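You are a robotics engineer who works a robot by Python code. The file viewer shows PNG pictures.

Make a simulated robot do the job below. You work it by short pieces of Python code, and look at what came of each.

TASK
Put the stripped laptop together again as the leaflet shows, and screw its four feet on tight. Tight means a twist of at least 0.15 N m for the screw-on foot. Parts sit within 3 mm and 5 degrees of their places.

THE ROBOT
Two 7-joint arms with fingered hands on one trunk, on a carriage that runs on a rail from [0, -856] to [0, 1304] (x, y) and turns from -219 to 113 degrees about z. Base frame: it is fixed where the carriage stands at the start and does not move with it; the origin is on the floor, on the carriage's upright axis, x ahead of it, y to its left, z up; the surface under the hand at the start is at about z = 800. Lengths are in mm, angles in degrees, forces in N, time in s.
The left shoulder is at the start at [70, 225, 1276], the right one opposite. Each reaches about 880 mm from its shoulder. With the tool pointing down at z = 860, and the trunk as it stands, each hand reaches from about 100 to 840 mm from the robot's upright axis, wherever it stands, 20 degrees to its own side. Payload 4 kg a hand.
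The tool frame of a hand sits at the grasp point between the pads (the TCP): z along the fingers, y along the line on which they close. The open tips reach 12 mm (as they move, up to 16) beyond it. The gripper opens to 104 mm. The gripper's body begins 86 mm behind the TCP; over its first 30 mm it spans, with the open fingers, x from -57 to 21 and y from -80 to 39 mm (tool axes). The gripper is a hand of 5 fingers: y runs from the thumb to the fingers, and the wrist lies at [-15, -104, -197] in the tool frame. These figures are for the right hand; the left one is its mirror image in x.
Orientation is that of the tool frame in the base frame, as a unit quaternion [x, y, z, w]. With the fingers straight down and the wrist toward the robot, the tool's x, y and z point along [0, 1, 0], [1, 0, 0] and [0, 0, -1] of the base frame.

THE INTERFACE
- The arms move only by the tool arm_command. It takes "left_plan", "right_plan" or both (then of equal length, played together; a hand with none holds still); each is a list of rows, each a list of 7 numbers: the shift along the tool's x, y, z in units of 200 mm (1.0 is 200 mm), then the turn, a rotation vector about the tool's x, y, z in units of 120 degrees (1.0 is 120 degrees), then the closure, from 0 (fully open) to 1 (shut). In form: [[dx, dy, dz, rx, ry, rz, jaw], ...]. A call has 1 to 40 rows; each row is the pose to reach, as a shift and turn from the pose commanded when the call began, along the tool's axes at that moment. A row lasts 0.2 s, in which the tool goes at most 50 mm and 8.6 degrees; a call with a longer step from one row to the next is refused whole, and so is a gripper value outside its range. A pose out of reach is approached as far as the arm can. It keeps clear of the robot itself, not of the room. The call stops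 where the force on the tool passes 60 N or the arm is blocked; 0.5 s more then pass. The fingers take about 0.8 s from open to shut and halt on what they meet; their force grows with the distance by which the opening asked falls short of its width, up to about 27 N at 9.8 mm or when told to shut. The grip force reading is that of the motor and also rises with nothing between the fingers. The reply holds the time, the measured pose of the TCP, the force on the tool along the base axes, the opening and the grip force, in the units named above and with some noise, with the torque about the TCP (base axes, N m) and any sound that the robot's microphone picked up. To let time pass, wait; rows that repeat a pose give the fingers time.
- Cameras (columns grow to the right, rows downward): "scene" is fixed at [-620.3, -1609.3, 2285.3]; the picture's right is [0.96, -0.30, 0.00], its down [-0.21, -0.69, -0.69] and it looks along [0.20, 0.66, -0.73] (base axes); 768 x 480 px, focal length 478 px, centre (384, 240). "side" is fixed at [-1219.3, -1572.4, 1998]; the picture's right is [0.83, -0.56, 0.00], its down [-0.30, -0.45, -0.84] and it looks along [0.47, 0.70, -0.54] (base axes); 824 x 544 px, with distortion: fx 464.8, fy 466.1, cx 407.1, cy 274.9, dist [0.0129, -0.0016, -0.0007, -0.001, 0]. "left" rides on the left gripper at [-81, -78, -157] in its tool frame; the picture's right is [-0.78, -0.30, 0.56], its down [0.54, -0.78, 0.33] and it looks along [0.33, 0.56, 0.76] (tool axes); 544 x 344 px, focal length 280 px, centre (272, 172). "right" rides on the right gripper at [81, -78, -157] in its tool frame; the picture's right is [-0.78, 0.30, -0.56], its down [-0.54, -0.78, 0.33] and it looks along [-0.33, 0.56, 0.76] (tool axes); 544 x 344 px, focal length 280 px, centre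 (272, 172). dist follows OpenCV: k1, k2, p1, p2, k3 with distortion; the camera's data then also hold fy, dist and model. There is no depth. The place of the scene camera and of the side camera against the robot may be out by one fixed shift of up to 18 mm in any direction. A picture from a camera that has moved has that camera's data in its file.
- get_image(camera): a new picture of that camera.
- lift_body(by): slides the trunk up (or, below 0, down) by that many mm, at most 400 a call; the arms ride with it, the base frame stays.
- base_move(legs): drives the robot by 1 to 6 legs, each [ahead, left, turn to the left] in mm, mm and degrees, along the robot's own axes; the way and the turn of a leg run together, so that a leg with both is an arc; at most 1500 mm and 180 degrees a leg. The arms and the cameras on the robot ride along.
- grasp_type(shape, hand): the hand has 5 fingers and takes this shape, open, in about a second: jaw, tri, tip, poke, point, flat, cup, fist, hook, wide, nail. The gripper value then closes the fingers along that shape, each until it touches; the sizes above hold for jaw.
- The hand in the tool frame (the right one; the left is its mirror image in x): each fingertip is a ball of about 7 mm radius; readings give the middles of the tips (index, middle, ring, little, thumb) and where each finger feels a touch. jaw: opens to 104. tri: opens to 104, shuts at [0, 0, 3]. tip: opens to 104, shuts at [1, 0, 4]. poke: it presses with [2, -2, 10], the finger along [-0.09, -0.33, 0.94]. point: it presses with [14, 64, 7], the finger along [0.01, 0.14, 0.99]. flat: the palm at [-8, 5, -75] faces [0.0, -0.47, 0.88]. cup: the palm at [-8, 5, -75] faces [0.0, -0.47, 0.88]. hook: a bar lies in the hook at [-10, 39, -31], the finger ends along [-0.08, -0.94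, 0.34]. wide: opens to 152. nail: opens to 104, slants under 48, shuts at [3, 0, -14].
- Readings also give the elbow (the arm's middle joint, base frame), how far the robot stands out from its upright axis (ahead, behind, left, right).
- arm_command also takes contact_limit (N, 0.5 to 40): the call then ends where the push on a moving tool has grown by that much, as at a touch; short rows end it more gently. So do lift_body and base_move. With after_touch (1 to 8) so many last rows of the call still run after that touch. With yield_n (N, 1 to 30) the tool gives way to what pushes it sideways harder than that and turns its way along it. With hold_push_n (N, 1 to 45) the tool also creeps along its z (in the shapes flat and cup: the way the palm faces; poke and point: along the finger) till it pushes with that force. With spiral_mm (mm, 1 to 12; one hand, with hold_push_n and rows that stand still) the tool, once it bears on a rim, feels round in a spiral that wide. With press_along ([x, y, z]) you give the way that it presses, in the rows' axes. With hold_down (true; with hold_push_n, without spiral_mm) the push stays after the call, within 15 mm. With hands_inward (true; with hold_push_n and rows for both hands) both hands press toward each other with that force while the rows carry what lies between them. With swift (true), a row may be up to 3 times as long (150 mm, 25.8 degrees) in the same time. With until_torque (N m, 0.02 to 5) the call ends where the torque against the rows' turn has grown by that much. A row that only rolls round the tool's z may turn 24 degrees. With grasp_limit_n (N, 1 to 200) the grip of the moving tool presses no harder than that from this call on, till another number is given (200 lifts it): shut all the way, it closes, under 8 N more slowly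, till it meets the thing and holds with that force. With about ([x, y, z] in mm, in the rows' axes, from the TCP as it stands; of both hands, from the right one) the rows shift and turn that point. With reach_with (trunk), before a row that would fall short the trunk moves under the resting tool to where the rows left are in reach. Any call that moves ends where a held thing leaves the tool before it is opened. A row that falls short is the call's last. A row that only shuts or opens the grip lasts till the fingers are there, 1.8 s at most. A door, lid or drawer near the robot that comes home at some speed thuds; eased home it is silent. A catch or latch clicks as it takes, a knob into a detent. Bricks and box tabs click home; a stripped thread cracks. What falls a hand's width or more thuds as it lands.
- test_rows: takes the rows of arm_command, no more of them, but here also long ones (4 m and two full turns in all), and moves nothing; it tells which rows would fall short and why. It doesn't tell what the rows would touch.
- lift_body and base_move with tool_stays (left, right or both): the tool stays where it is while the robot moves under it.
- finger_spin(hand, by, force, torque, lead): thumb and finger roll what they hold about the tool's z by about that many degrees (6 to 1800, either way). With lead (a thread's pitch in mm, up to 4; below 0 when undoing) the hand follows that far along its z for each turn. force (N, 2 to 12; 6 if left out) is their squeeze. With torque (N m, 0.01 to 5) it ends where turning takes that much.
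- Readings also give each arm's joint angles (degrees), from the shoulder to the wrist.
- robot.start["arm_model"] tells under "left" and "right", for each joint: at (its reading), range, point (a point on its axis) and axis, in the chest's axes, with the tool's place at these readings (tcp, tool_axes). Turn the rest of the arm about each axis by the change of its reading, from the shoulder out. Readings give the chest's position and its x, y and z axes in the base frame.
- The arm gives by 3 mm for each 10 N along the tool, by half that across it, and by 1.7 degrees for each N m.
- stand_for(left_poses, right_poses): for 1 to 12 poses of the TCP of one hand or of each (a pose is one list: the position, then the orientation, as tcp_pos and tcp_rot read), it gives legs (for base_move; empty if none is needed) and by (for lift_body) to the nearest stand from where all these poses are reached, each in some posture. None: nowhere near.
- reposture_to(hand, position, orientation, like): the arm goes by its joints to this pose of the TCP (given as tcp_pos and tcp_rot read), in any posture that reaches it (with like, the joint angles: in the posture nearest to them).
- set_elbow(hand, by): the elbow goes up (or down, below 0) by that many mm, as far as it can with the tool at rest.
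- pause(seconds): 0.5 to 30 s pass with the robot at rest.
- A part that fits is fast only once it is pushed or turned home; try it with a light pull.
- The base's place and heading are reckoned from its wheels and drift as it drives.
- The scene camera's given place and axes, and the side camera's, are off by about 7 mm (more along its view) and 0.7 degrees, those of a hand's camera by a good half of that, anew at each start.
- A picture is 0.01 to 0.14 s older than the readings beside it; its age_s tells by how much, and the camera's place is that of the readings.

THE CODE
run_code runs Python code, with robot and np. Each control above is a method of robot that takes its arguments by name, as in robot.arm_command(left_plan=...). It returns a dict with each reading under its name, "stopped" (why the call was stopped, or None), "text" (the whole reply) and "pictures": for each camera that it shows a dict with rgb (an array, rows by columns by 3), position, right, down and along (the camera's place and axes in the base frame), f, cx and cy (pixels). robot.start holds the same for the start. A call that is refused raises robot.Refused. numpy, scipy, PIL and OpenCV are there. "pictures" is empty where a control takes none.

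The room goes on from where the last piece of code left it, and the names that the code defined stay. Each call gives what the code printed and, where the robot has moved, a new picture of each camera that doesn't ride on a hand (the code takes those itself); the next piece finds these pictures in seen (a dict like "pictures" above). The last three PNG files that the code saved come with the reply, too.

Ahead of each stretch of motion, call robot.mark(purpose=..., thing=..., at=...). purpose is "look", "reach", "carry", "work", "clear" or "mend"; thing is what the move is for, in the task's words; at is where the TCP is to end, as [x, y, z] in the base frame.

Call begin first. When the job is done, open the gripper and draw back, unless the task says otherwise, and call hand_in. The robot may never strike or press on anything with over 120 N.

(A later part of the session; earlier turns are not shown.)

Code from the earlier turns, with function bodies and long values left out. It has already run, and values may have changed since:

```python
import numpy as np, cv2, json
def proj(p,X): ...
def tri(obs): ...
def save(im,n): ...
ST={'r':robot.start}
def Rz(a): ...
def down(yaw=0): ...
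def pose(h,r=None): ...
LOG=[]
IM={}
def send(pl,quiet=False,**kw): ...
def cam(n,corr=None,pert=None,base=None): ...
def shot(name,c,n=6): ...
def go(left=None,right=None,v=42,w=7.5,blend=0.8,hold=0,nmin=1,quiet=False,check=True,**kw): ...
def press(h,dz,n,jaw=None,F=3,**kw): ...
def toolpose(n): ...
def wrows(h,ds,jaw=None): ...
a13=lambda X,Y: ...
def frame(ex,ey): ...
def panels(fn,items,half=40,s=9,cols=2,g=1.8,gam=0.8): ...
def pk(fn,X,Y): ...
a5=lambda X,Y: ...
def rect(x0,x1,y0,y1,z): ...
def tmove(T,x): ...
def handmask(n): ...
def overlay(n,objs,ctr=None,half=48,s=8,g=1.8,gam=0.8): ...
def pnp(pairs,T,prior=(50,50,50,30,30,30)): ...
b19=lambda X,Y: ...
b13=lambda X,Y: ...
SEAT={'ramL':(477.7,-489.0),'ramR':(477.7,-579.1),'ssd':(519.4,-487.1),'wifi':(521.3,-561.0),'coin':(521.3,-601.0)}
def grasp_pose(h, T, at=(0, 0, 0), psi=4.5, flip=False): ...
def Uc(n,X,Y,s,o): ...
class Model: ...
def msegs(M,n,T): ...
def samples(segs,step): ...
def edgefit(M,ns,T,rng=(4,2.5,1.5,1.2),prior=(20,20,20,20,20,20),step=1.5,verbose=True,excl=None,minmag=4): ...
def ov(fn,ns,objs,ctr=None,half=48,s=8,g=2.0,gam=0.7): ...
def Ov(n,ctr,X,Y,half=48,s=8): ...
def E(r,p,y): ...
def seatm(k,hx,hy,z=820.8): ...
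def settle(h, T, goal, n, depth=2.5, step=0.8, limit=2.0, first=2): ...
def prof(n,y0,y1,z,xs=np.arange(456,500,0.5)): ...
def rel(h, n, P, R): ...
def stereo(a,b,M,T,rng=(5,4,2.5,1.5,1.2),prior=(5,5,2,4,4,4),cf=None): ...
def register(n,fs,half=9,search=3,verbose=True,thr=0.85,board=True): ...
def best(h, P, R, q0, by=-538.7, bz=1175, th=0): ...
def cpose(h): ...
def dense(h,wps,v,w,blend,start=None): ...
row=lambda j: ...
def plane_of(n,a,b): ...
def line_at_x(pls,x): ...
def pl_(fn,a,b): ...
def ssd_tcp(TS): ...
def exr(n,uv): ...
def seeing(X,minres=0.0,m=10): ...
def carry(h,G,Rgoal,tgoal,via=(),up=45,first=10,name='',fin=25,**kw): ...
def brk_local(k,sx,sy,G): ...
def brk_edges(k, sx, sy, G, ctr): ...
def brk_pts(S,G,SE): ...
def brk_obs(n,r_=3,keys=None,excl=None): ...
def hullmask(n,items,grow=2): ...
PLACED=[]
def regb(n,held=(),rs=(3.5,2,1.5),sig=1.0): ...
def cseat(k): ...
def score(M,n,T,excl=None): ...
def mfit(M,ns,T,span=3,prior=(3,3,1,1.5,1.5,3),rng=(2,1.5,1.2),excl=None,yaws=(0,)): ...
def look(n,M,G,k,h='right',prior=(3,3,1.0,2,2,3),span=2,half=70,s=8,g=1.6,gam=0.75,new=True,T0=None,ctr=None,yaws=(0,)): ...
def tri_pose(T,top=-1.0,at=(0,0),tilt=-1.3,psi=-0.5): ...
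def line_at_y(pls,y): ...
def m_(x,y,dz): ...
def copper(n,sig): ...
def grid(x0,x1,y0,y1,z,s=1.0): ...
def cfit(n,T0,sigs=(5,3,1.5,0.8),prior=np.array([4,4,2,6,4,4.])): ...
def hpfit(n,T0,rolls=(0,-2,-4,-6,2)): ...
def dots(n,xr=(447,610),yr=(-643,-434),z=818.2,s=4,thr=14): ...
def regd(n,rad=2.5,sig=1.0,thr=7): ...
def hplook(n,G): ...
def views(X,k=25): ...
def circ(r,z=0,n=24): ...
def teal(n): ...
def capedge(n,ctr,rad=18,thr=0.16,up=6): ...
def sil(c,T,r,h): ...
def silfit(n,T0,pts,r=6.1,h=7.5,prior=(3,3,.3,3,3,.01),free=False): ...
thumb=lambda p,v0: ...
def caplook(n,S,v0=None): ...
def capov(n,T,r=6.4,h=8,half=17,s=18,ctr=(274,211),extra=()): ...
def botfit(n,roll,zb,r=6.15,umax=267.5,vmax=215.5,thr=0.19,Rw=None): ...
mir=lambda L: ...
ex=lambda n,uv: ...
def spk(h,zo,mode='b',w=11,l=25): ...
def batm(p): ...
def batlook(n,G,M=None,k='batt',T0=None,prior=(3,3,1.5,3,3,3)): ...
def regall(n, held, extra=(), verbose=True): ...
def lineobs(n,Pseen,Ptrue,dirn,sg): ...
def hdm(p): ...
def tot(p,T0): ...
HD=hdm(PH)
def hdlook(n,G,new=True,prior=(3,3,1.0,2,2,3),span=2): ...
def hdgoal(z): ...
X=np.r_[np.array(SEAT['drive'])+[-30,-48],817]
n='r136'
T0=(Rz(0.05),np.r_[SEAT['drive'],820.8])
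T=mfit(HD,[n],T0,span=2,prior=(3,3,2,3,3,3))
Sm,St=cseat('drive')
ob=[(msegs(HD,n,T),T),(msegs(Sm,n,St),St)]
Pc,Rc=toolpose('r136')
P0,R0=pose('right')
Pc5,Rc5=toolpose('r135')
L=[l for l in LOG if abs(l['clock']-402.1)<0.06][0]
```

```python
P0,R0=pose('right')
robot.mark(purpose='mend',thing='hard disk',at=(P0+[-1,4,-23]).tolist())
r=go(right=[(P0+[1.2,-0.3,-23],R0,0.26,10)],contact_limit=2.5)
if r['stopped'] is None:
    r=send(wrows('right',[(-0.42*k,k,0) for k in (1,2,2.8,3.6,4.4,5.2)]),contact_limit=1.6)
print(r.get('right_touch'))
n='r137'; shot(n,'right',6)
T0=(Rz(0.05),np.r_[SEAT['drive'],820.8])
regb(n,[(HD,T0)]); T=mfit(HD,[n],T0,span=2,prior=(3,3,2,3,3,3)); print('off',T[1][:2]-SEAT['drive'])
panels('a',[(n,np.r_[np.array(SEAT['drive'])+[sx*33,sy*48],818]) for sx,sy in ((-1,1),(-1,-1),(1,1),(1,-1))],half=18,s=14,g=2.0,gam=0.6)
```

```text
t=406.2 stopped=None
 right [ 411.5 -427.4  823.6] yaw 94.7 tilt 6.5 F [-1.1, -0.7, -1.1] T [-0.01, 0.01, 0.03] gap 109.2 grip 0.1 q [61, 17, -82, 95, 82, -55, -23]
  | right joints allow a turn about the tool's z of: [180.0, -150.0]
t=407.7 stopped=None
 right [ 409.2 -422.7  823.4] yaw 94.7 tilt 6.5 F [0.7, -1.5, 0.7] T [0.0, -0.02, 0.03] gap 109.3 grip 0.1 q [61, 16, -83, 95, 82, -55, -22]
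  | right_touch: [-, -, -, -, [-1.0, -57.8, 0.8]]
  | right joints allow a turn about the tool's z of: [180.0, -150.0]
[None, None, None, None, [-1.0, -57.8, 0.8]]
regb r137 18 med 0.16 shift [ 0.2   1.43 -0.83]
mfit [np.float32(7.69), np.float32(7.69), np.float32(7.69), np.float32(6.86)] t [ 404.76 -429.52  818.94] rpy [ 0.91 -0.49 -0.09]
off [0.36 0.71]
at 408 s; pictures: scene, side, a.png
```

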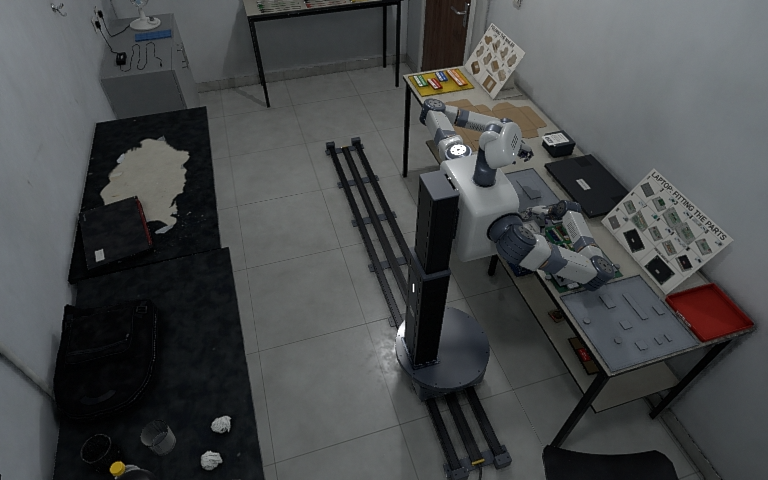

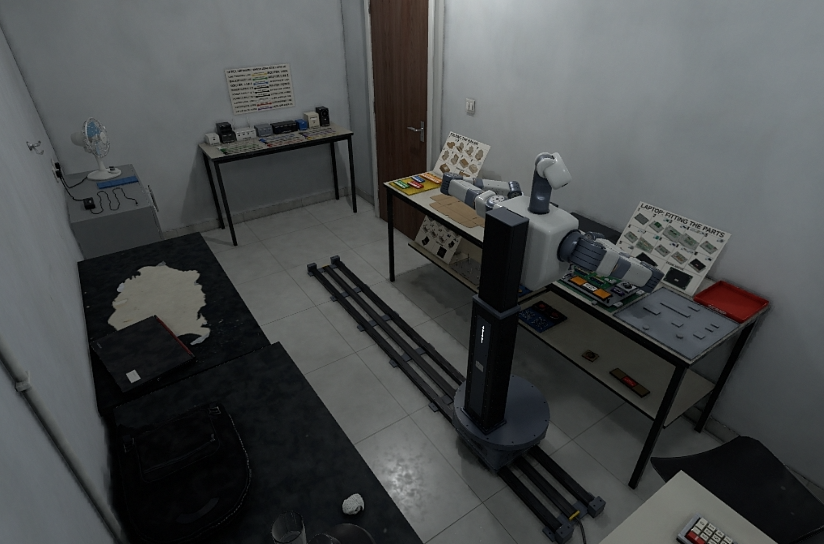

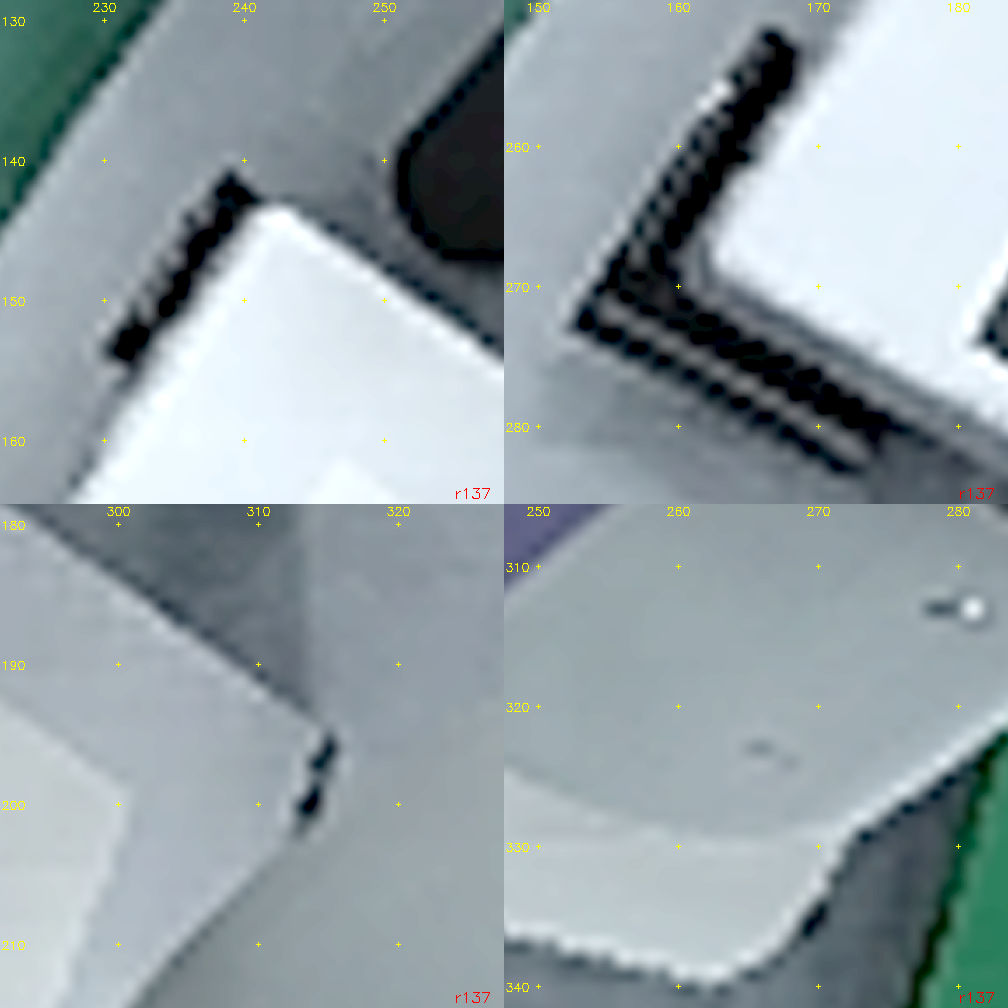

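```python
P0,R0=pose('right')
Rn=down(94.7); Pn=np.array([400,-430,834.])
robot.mark(purpose='work',thing='hard disk',at=Pn.tolist())
W=[(P0+[0,-1.5,2],R0,0.26,5),(P0+[0,-2,17],R0,0.26,20),(Pn+[0,0,10],Rn,0.9,12),(Pn+[0,0,3],Rn,0.9,12)]
r=go(right=W,hold=1,grasp_limit_n=4)
r=press('right',0,9,F=14)
print(r.get('right_touch'),r['right_fingertips'])
```

```text
t=409.6 stopped=None
 right [ 399.7 -429.2  838.9] yaw 94.8 tilt 0.0 F [0.6, 0.2, -0.3] T [0.01, 0.01, 0.01] gap 29.0 grip 0.0 q [63, 18, -84, 103, 73, -56, -14]
  | right joints allow a turn about the tool's z of: [100.0, -160.0]
t=411.6 stopped=None
 right [ 399.  -426.8  829.5] yaw 94.9 tilt 0.6 F [1.1, 0.2, 13.2] T [0.09, 0.1, -0.02] gap 16.6 grip 3.9 q [62, 18, -85, 102, 73, -55, -15]
  | left_mean force: [0.1, -0.22, 0.12]
  | right_mean force: [-0.17, -0.48, 10.78]
  | right_touch: [[9.7, 11.7, 10.5], [-6.7, 11.5, 11.0], -, -, [3.6, -13.6, 10.1]]
  | right joints allow a turn about the tool's z of: [170.0, -160.0]
[[9.7, 11.7, 10.5], [-6.7, 11.5, 11.0], None, None, [3.6, -13.6, 10.1]] [[5.7, 11.4, 3.5], [-10.7, 13.2, 3.6], [-27.7, 15.8, -0.1], [-43.0, 18.0, -11.7], [0.2, -11.3, 1.2]]
at 412 s; pictures: scene, side
```

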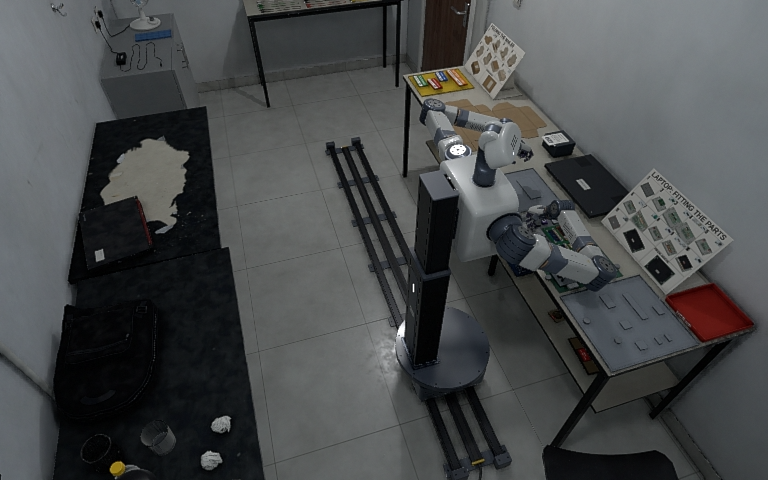

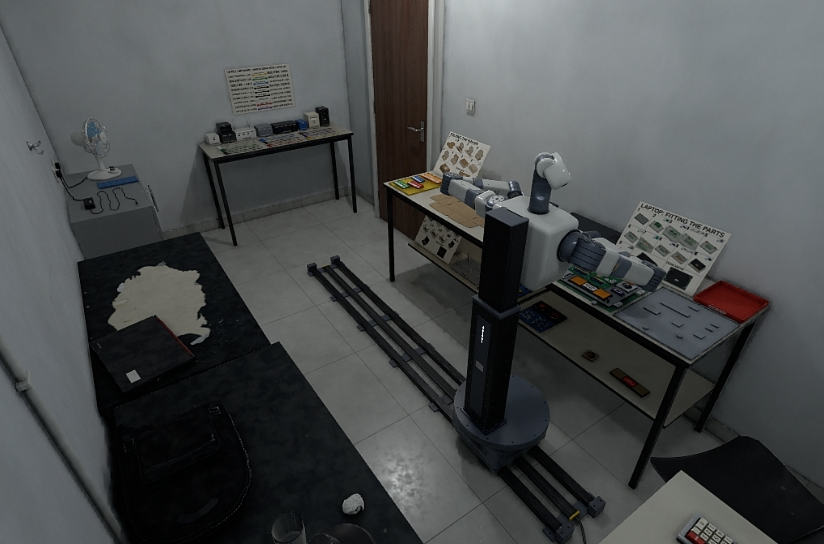

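```python
PLACED.append((HD,(Rz(0.05),np.r_[SEAT['drive'],820.3])))
shot('l61','left',6); shot('r138','right',6)
V=views([845,-250,825],k=40); print(V)
def big(n,s=3,g=1.5,gam=0.75):
    a=np.clip((IM[n]['rgb']/255.*g),0,1)**gam*255
    return cv2.resize(a.astype(np.uint8),None,fx=s,fy=s,interpolation=cv2.INTER_CUBIC)
save(big('l61'),'a.png')
def sheet(ns,cols=3,g=1.5,gam=0.75):
    ims=[]
    for n in ns:
        a=big(n,1,g,gam).copy(); cv2.putText(a,n,(5,15),0,0.6,(255,255,0),2); ims.append(a)
    while len(ims)%cols: ims.append(np.zeros_like(ims[0]))
    return np.vstack([np.hstack(ims[i:i+cols]) for i in range(0,len(ims),cols)])
save(sheet([v[1] for v in V][:15]),'b.png')
```

```text
[(0.28, 'l17', [430, -483, 1063]), (0.25, 'l16', [495, -605, 977]), (0.25, 'l15', [494, -605, 989]), (0.21, 'l34', [387, -533, 977]), (0.2, 'l45', [444, -625, 975]), (0.2, 'l25', [391, -614, 1021]), (0.19, 'l46', [448, -639, 980]), (0.18, 'r27', [473, -788, 1053]), (0.17, 'r39', [488, -812, 1041]), (0.17, 'l35', [404, -659, 980]), (0.17, 'l28', [389, -561, 971]), (0.16, 'l24', [386, -642, 968])]
at 412 s; pictures: a.png, b.png
```

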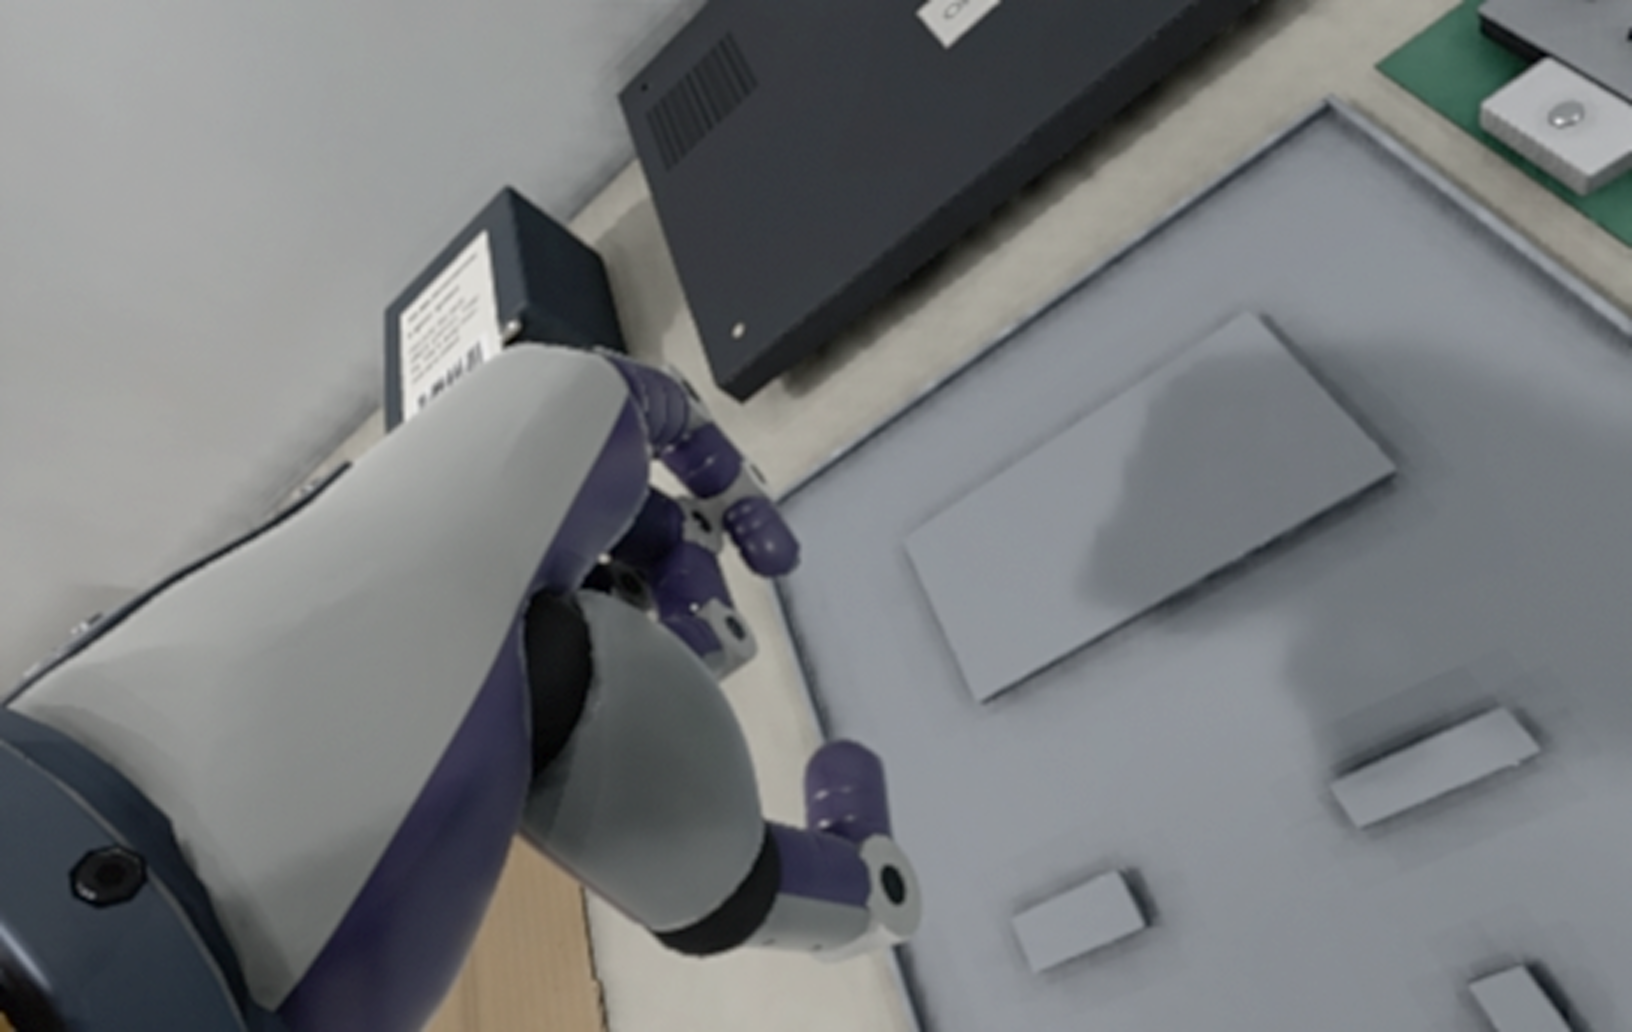

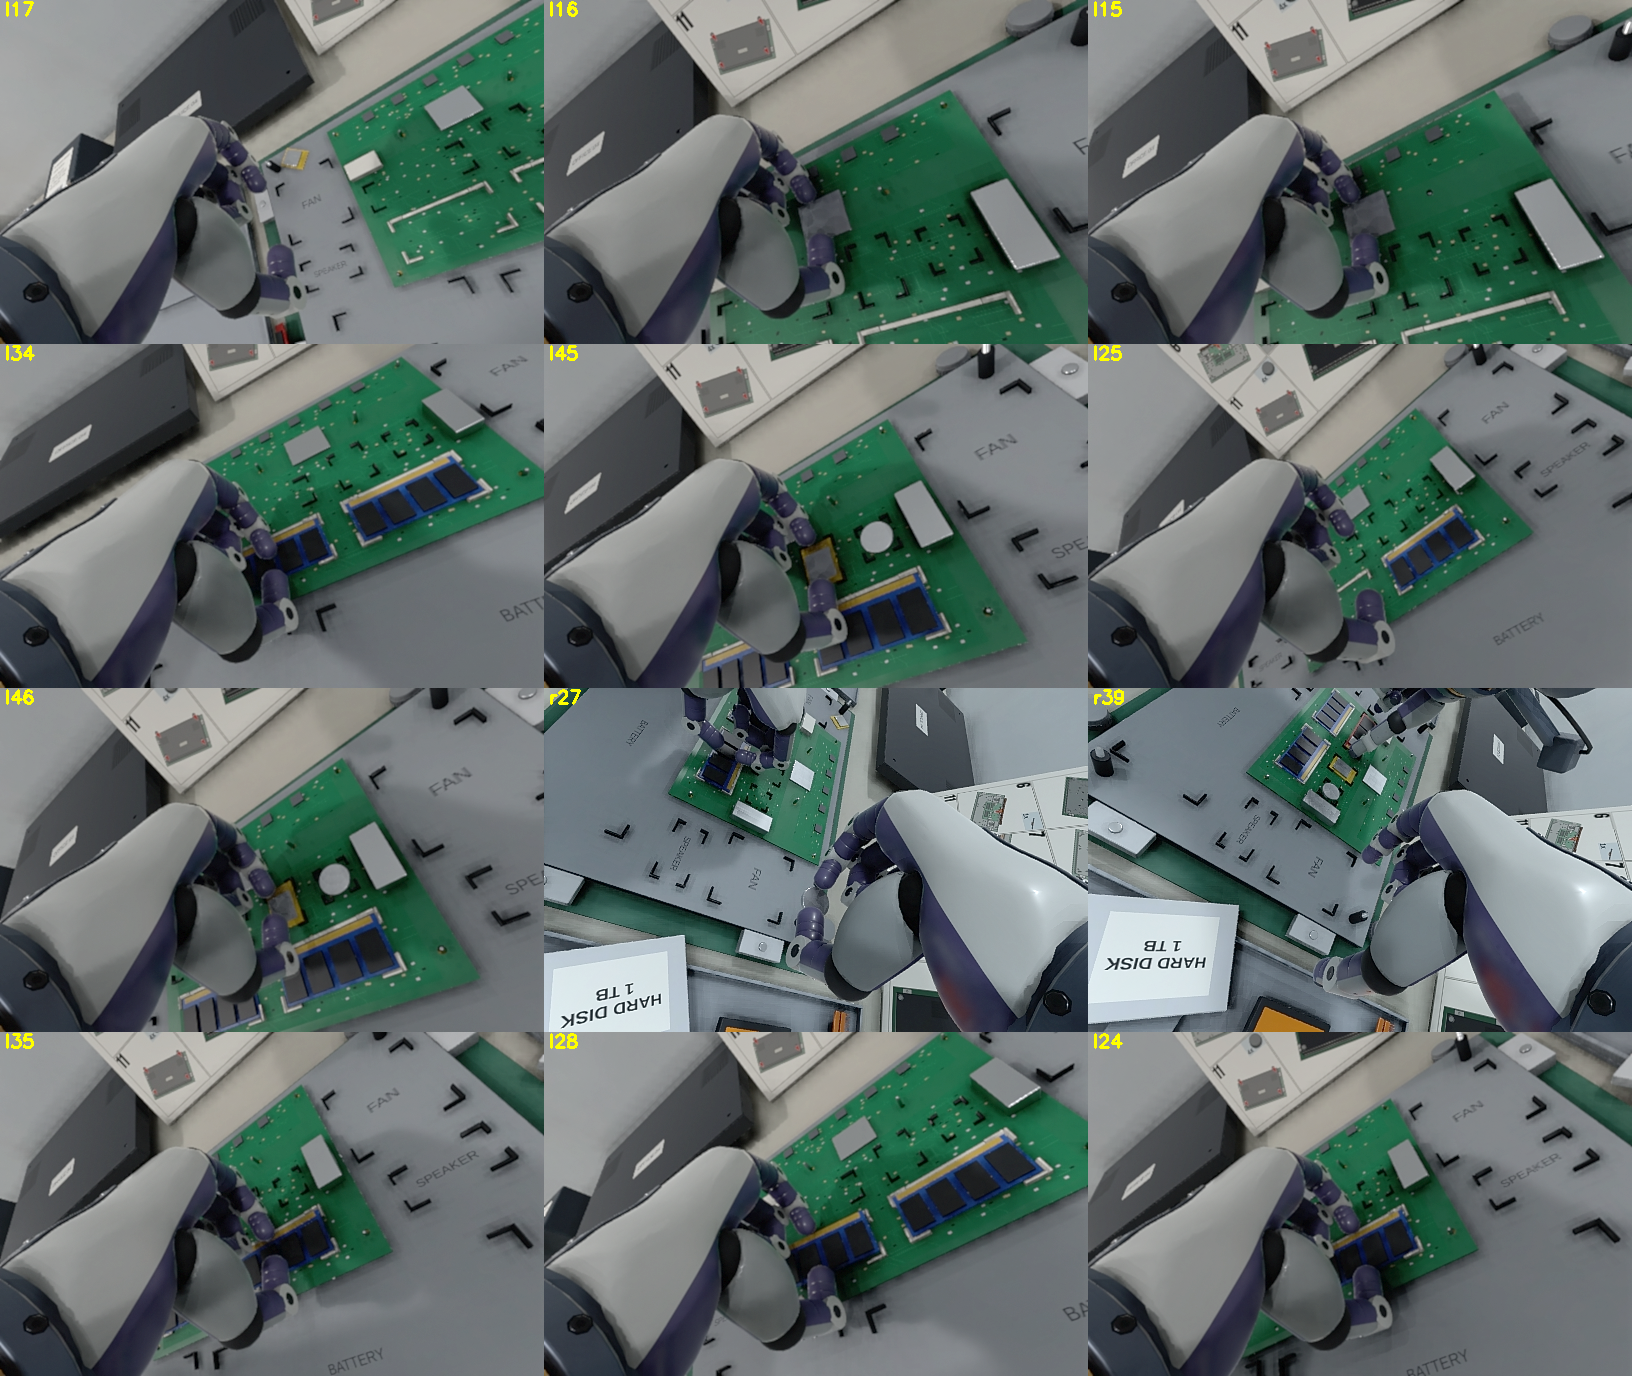

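```python
def seen_in(X,k=30):
    X=np.array(X,float); L=[]
    for n in IM:
        if IM[n]['cam'] in('right','left'):
            try:
                c=cam(n); uv=proj(c,X)
                if 5<uv[0]<539 and 5<uv[1]<339 and (X-c['position'])@c['along']>0 and not handmask(n)[int(uv[1]),int(uv[0])]: L.append((round(float(np.linalg.norm(X-c['position']))),n,np.round(c['position']).astype(int).tolist()))
            except Exception as e: pass
    L.sort(); out=[]
    for l in L:
        if all(np.linalg.norm(np.array(l[2])-o[2])>25 for o in out): out.append(l)
    return out[:k]
for X in ([710,-60,825],[710,-450,825],[975,-60,825],[975,-450,825]): print(X,seen_in(X,14))
save(sheet(['s0left','s0right','l3','l18','l48','r48','l55','r76','r80','r85','l60','r138']),'b.png')
```

```text
[710, -60, 825] [(403, 'l19', [381, -201, 1009]), (408, 'l61', [412, -188, 1073]), (444, 'l55', [371, -197, 1077]), (470, 'l4', [354, -147, 1119]), (493, 'l48', [332, -318, 1009]), (594, 'r133', [357, -512, 984]), (611, 'r138', [331, -513, 983])]
[710, -450, 825] [(261, 'r79', [510, -500, 985]), (269, 'r88', [484, -414, 965]), (352, 'l45', [444, -625, 975]), (364, 'l32', [390, -533, 978]), (367, 'r106', [396, -313, 958]), (369, 'l17', [430, -483, 1063]), (370, 'l28', [389, -561, 971]), (378, 'r8', [360, -503, 958]), (393, 'r7', [359, -499, 996]), (401, 'l22', [409, -662, 982]), (403, 'l24', [386, -642, 968]), (437, 'l3', [412, -477, 1143]), (472, 'r11', [472, -788, 1053]), (481, 'r6', [370, -606, 1128])]
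[975, -60, 825] [(628, 'l61', [412, -188, 1073]), (668, 'l55', [371, -197, 1077]), (693, 'l4', [354, -147, 1119]), (730, 'l17', [430, -483, 1063]), (742, 'l16', [495, -605, 977]), (768, 'l32', [390, -533, 978]), (785, 'l28', [389, -561, 971]), (789, 'l45', [444, -625, 975]), (829, 'l25', [391, -614, 1021]), (840, 'l24', [386, -642, 968]), (841, 'l22', [409, -662, 982]), (914, 'r11', [472, -788, 1053]), (922, 'r32', [488, -812, 1041])]
[975, -450, 825] [(552, 'l56', [467, -530, 1025]), (563, 'l58', [461, -618, 980]), (579, 'r5', [633, -786, 1149]), (586, 'l43', [442, -641, 977]), (636, 'l23', [387, -644, 972]), (638, 'l25', [391, -614, 1021]), (647, 'l3', [412, -477, 1143]), (694, 'r6', [370, -606, 1128])]
at 412 s; pictures: b.png
```

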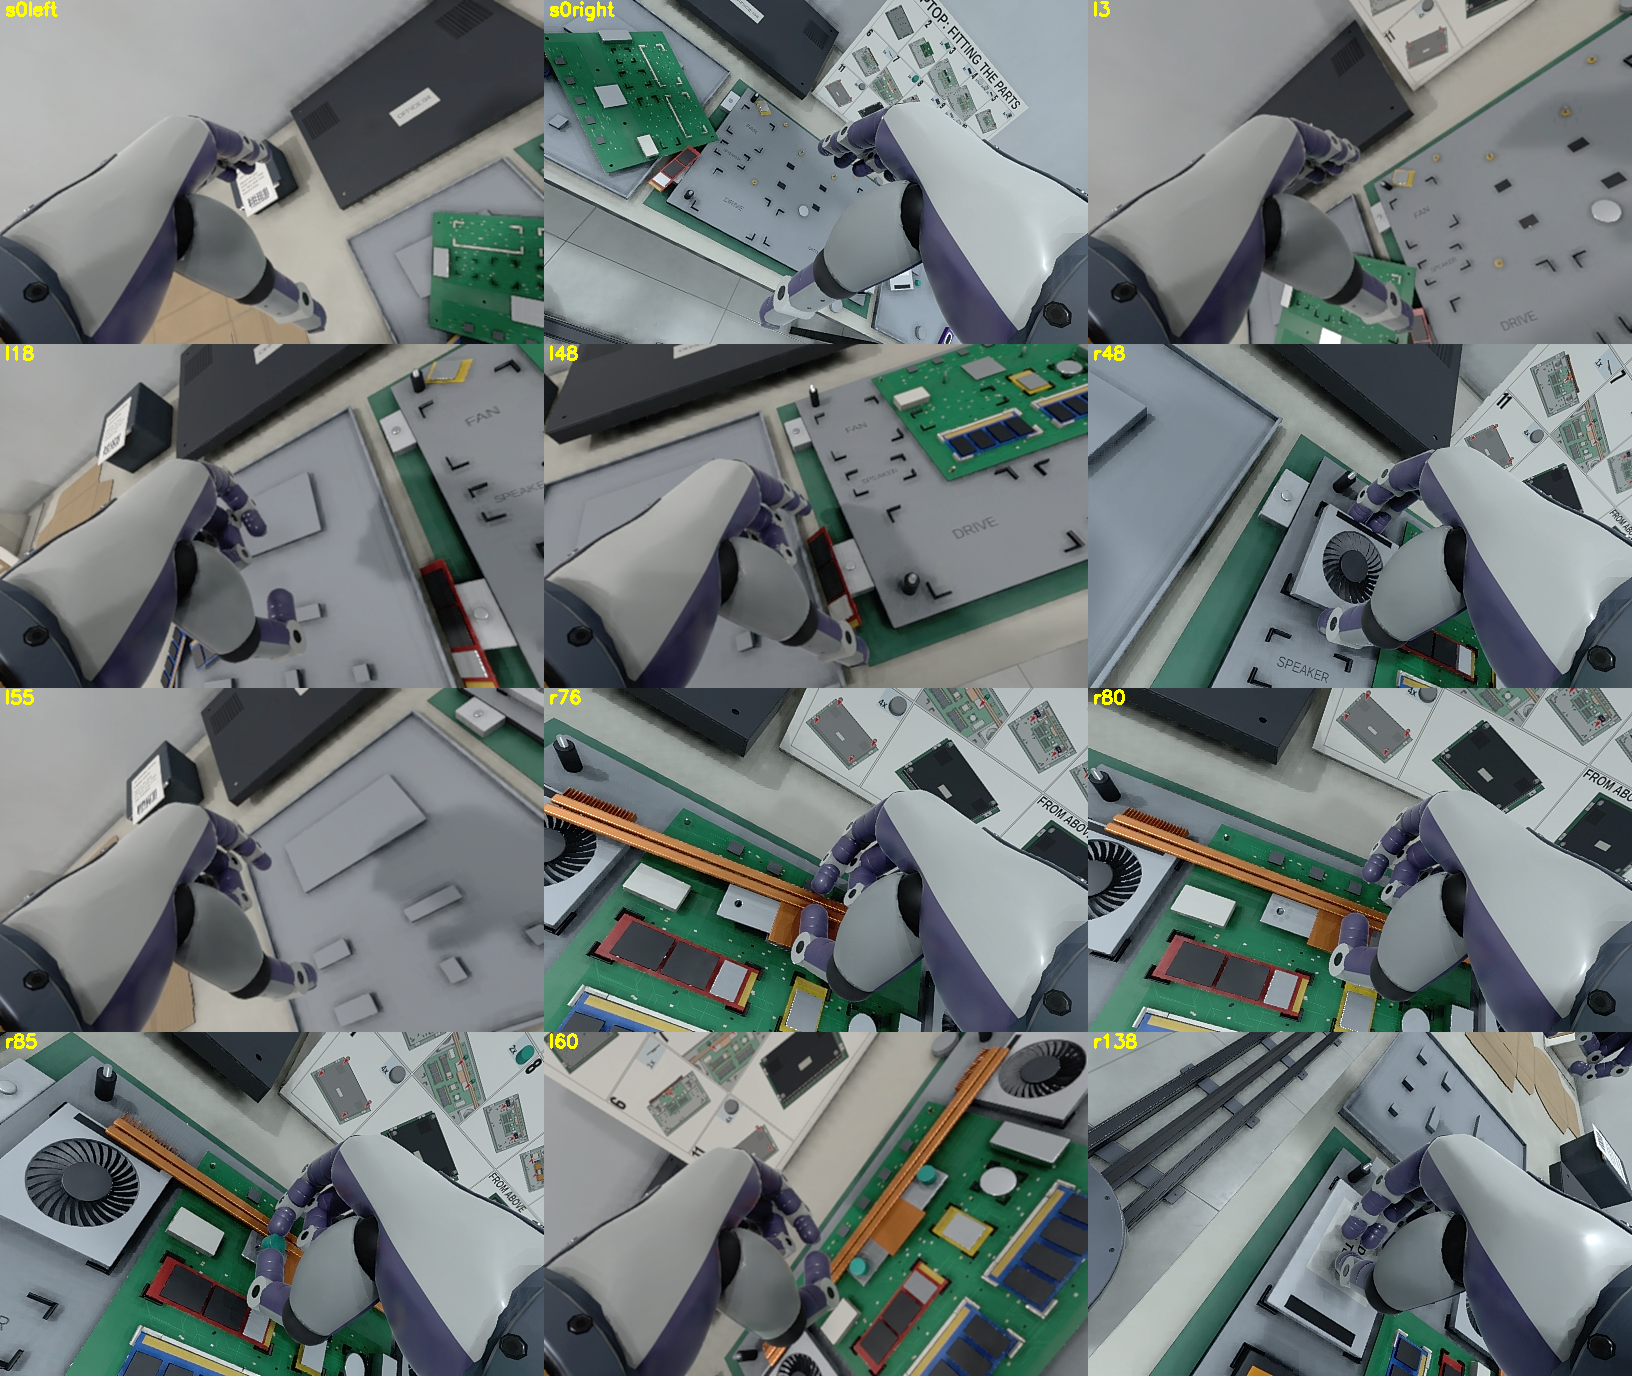

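```python
panels('a',[(n,(715,-70,825)) for n in ('l61','l55','l48','l19','l4','s0left')],half=36,s=8,cols=3,g=2.4,gam=0.6)
panels('b',[(n,(715,-440,825)) for n in ('r79','r88','r76','l17','l34','r48')],half=36,s=8,cols=3,g=2.4,gam=0.6)
```

```text
at 412 s; pictures: a.png, b.png
```

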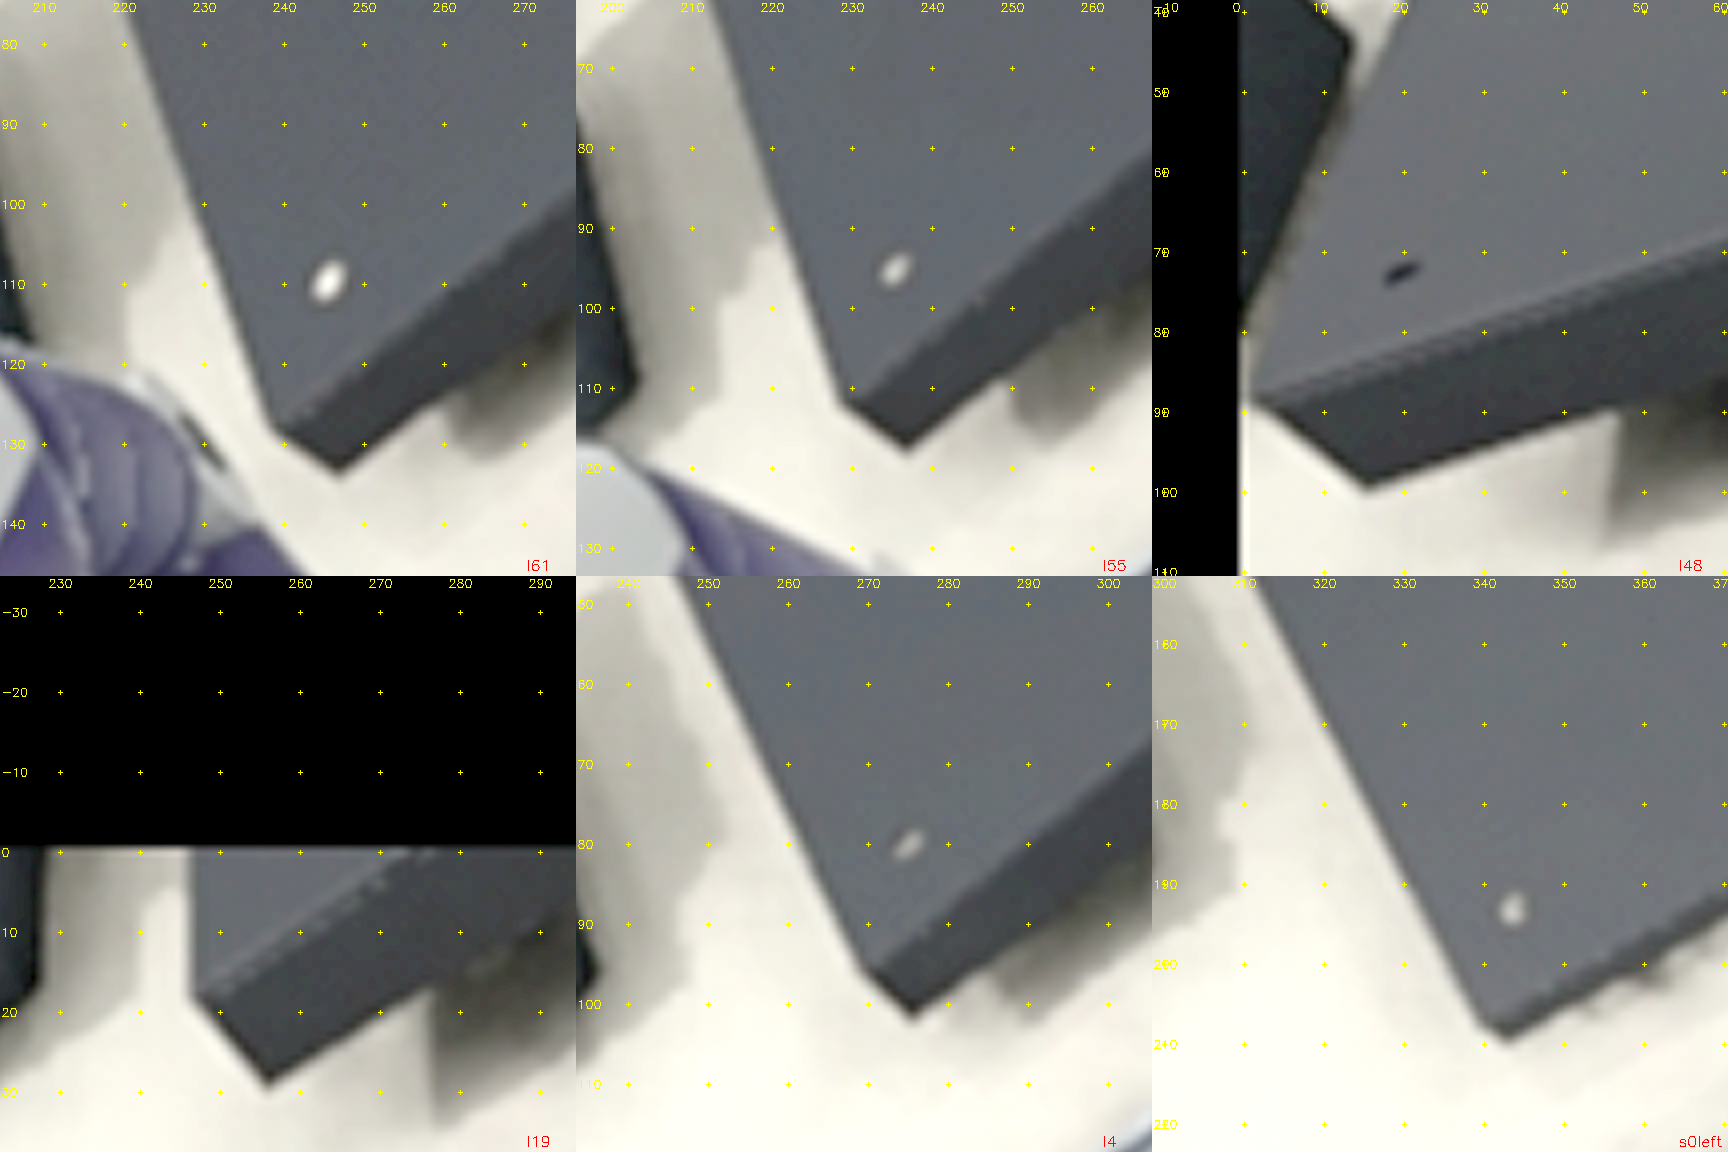

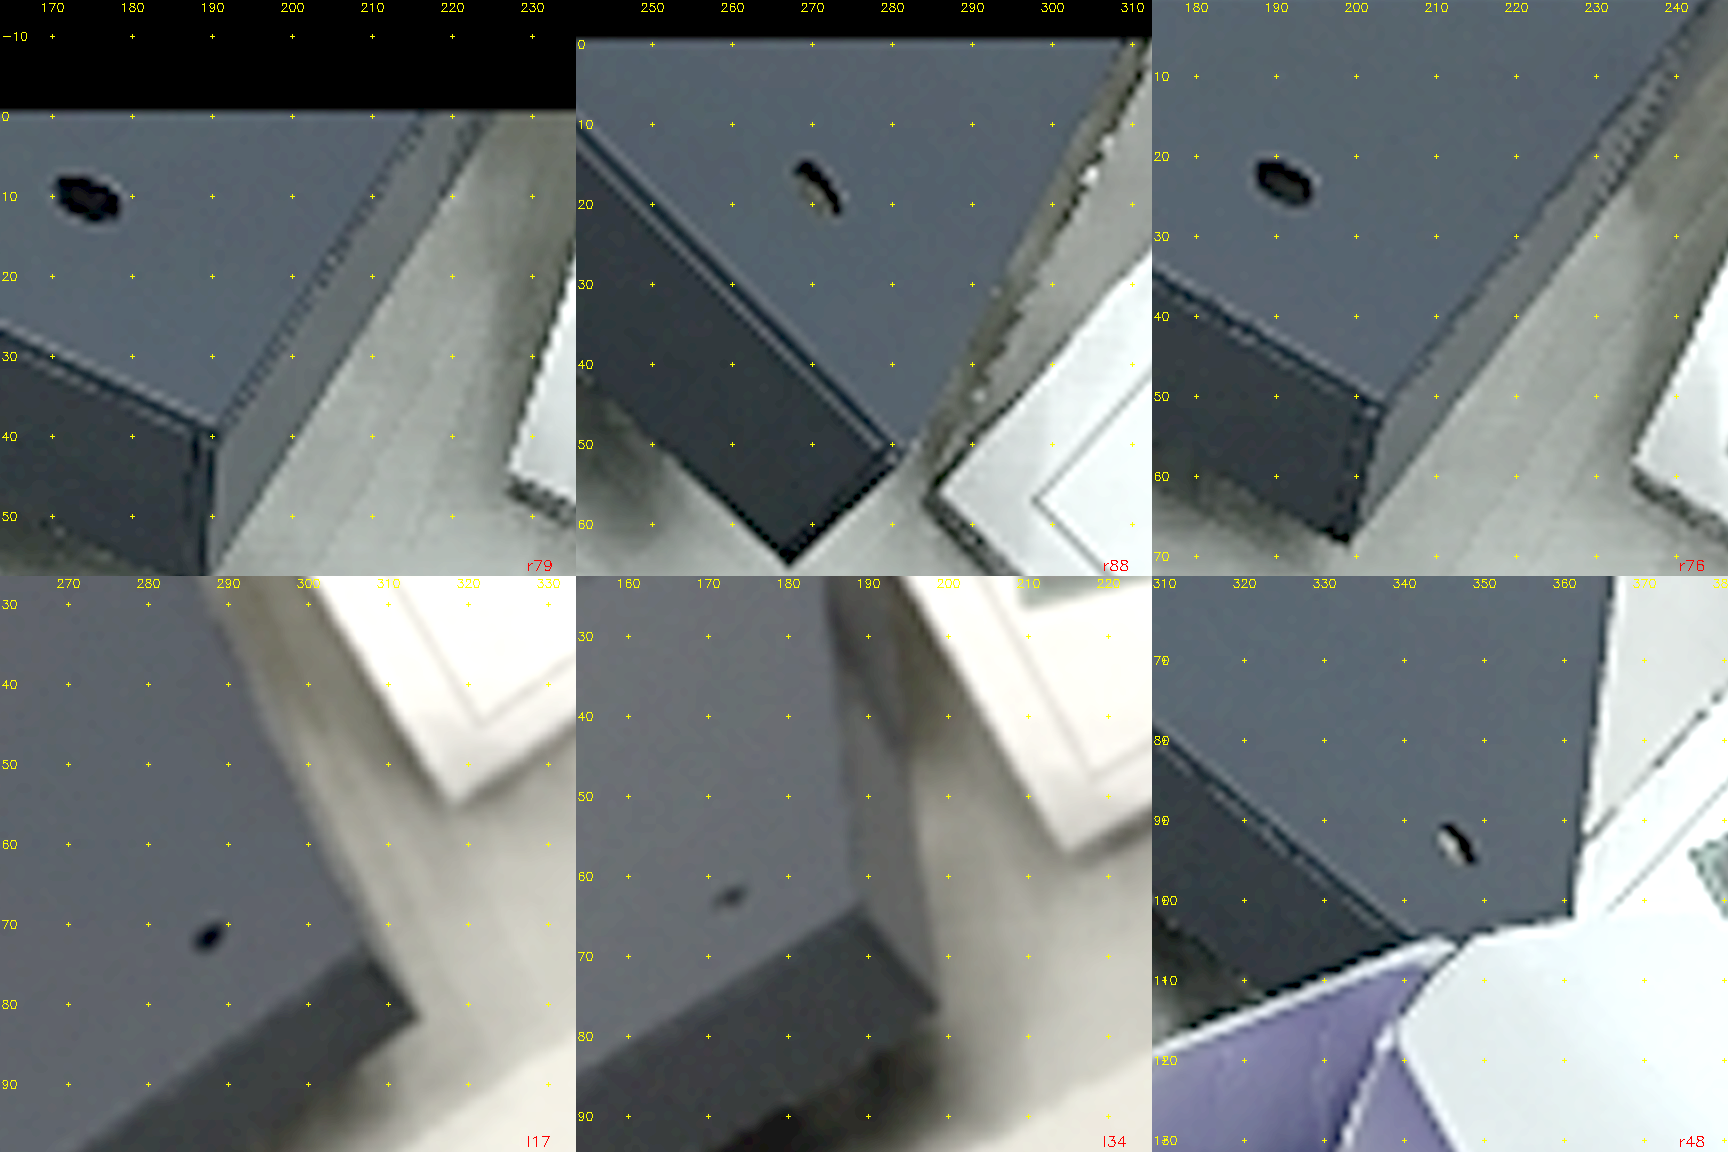

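```python
def T3(fn,pts,name=''):
    X,e=tri([pk(fn,*p) for p in pts]); print(name,X.round(1),e); return X
NLh=T3('a',[(329,281),(895,269),(1402,272),(908,844),(1513,909)],'NL hole')
NLt=T3('a',[(272,430),(839,403),(1250,400),(192,1000),(864,972),(1481,1026)],'NL top')
NLb=T3('a',[(339,478),(907,451),(1368,493),(269,1088),(913,1023),(1507,1044)],'NL bot')
NRh=T3('b',[(88,198),(816,190),(1284,183),(208,937),(730,897),(1455,844)],'NR hole')
NRt=T3('b',[(216,431),(905,456),(1386,406),(367,946),(862,903)],'NR top')
NRb=T3('b',[(789,568),(1350,547),(422,1020),(941,1010)],'NR bot')
panels('a',[(n,(975,-65,835)) for n in ('l61','l55','l4','s0left','l17','l16')],half=36,s=8,cols=3,g=2.4,gam=0.6)
panels('b',[(n,(965,-445,835)) for n in ('l56','l58','r5','s0left','l3','r6')],half=36,s=8,cols=3,g=2.4,gam=0.6)
```

```text
NL hole [691.  -83.9 841.5] [[-0.2, 0.4], [-0.6, 0.5], [0.2, -0.2], [0.3, -0.1], [0.3, -0.4]]
NL top [671.2 -65.3 841.4] [[-0.0, 0.5], [-0.3, 0.9], [-0.0, -0.7], [0.6, -0.8], [0.1, -0.0], [0.0, -0.2]]
NL bot [672.2 -64.8 822.9] [[0.0, 0.5], [-0.6, 1.1], [0.0, -0.8], [0.4, -0.4], [0.3, -0.1], [0.1, -0.3]]
NR hole [ 693.7 -427.6  841.7] [[0.5, -0.5], [-0.3, -1.0], [-0.6, 1.1], [0.2, -0.5], [-0.2, -0.2], [-0.1, 0.4]]
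NR top [ 673.5 -447.8  841.3] [[0.6, -0.2], [-0.3, -0.6], [-1.0, 1.4], [0.2, -0.8], [-0.4, -0.1]]
NR bot [ 673.8 -447.7  823. ] [[-0.3, -0.9], [-1.0, 1.0], [0.4, -0.6], [0.0, -0.5]]
at 412 s; pictures: a.png, b.png
```

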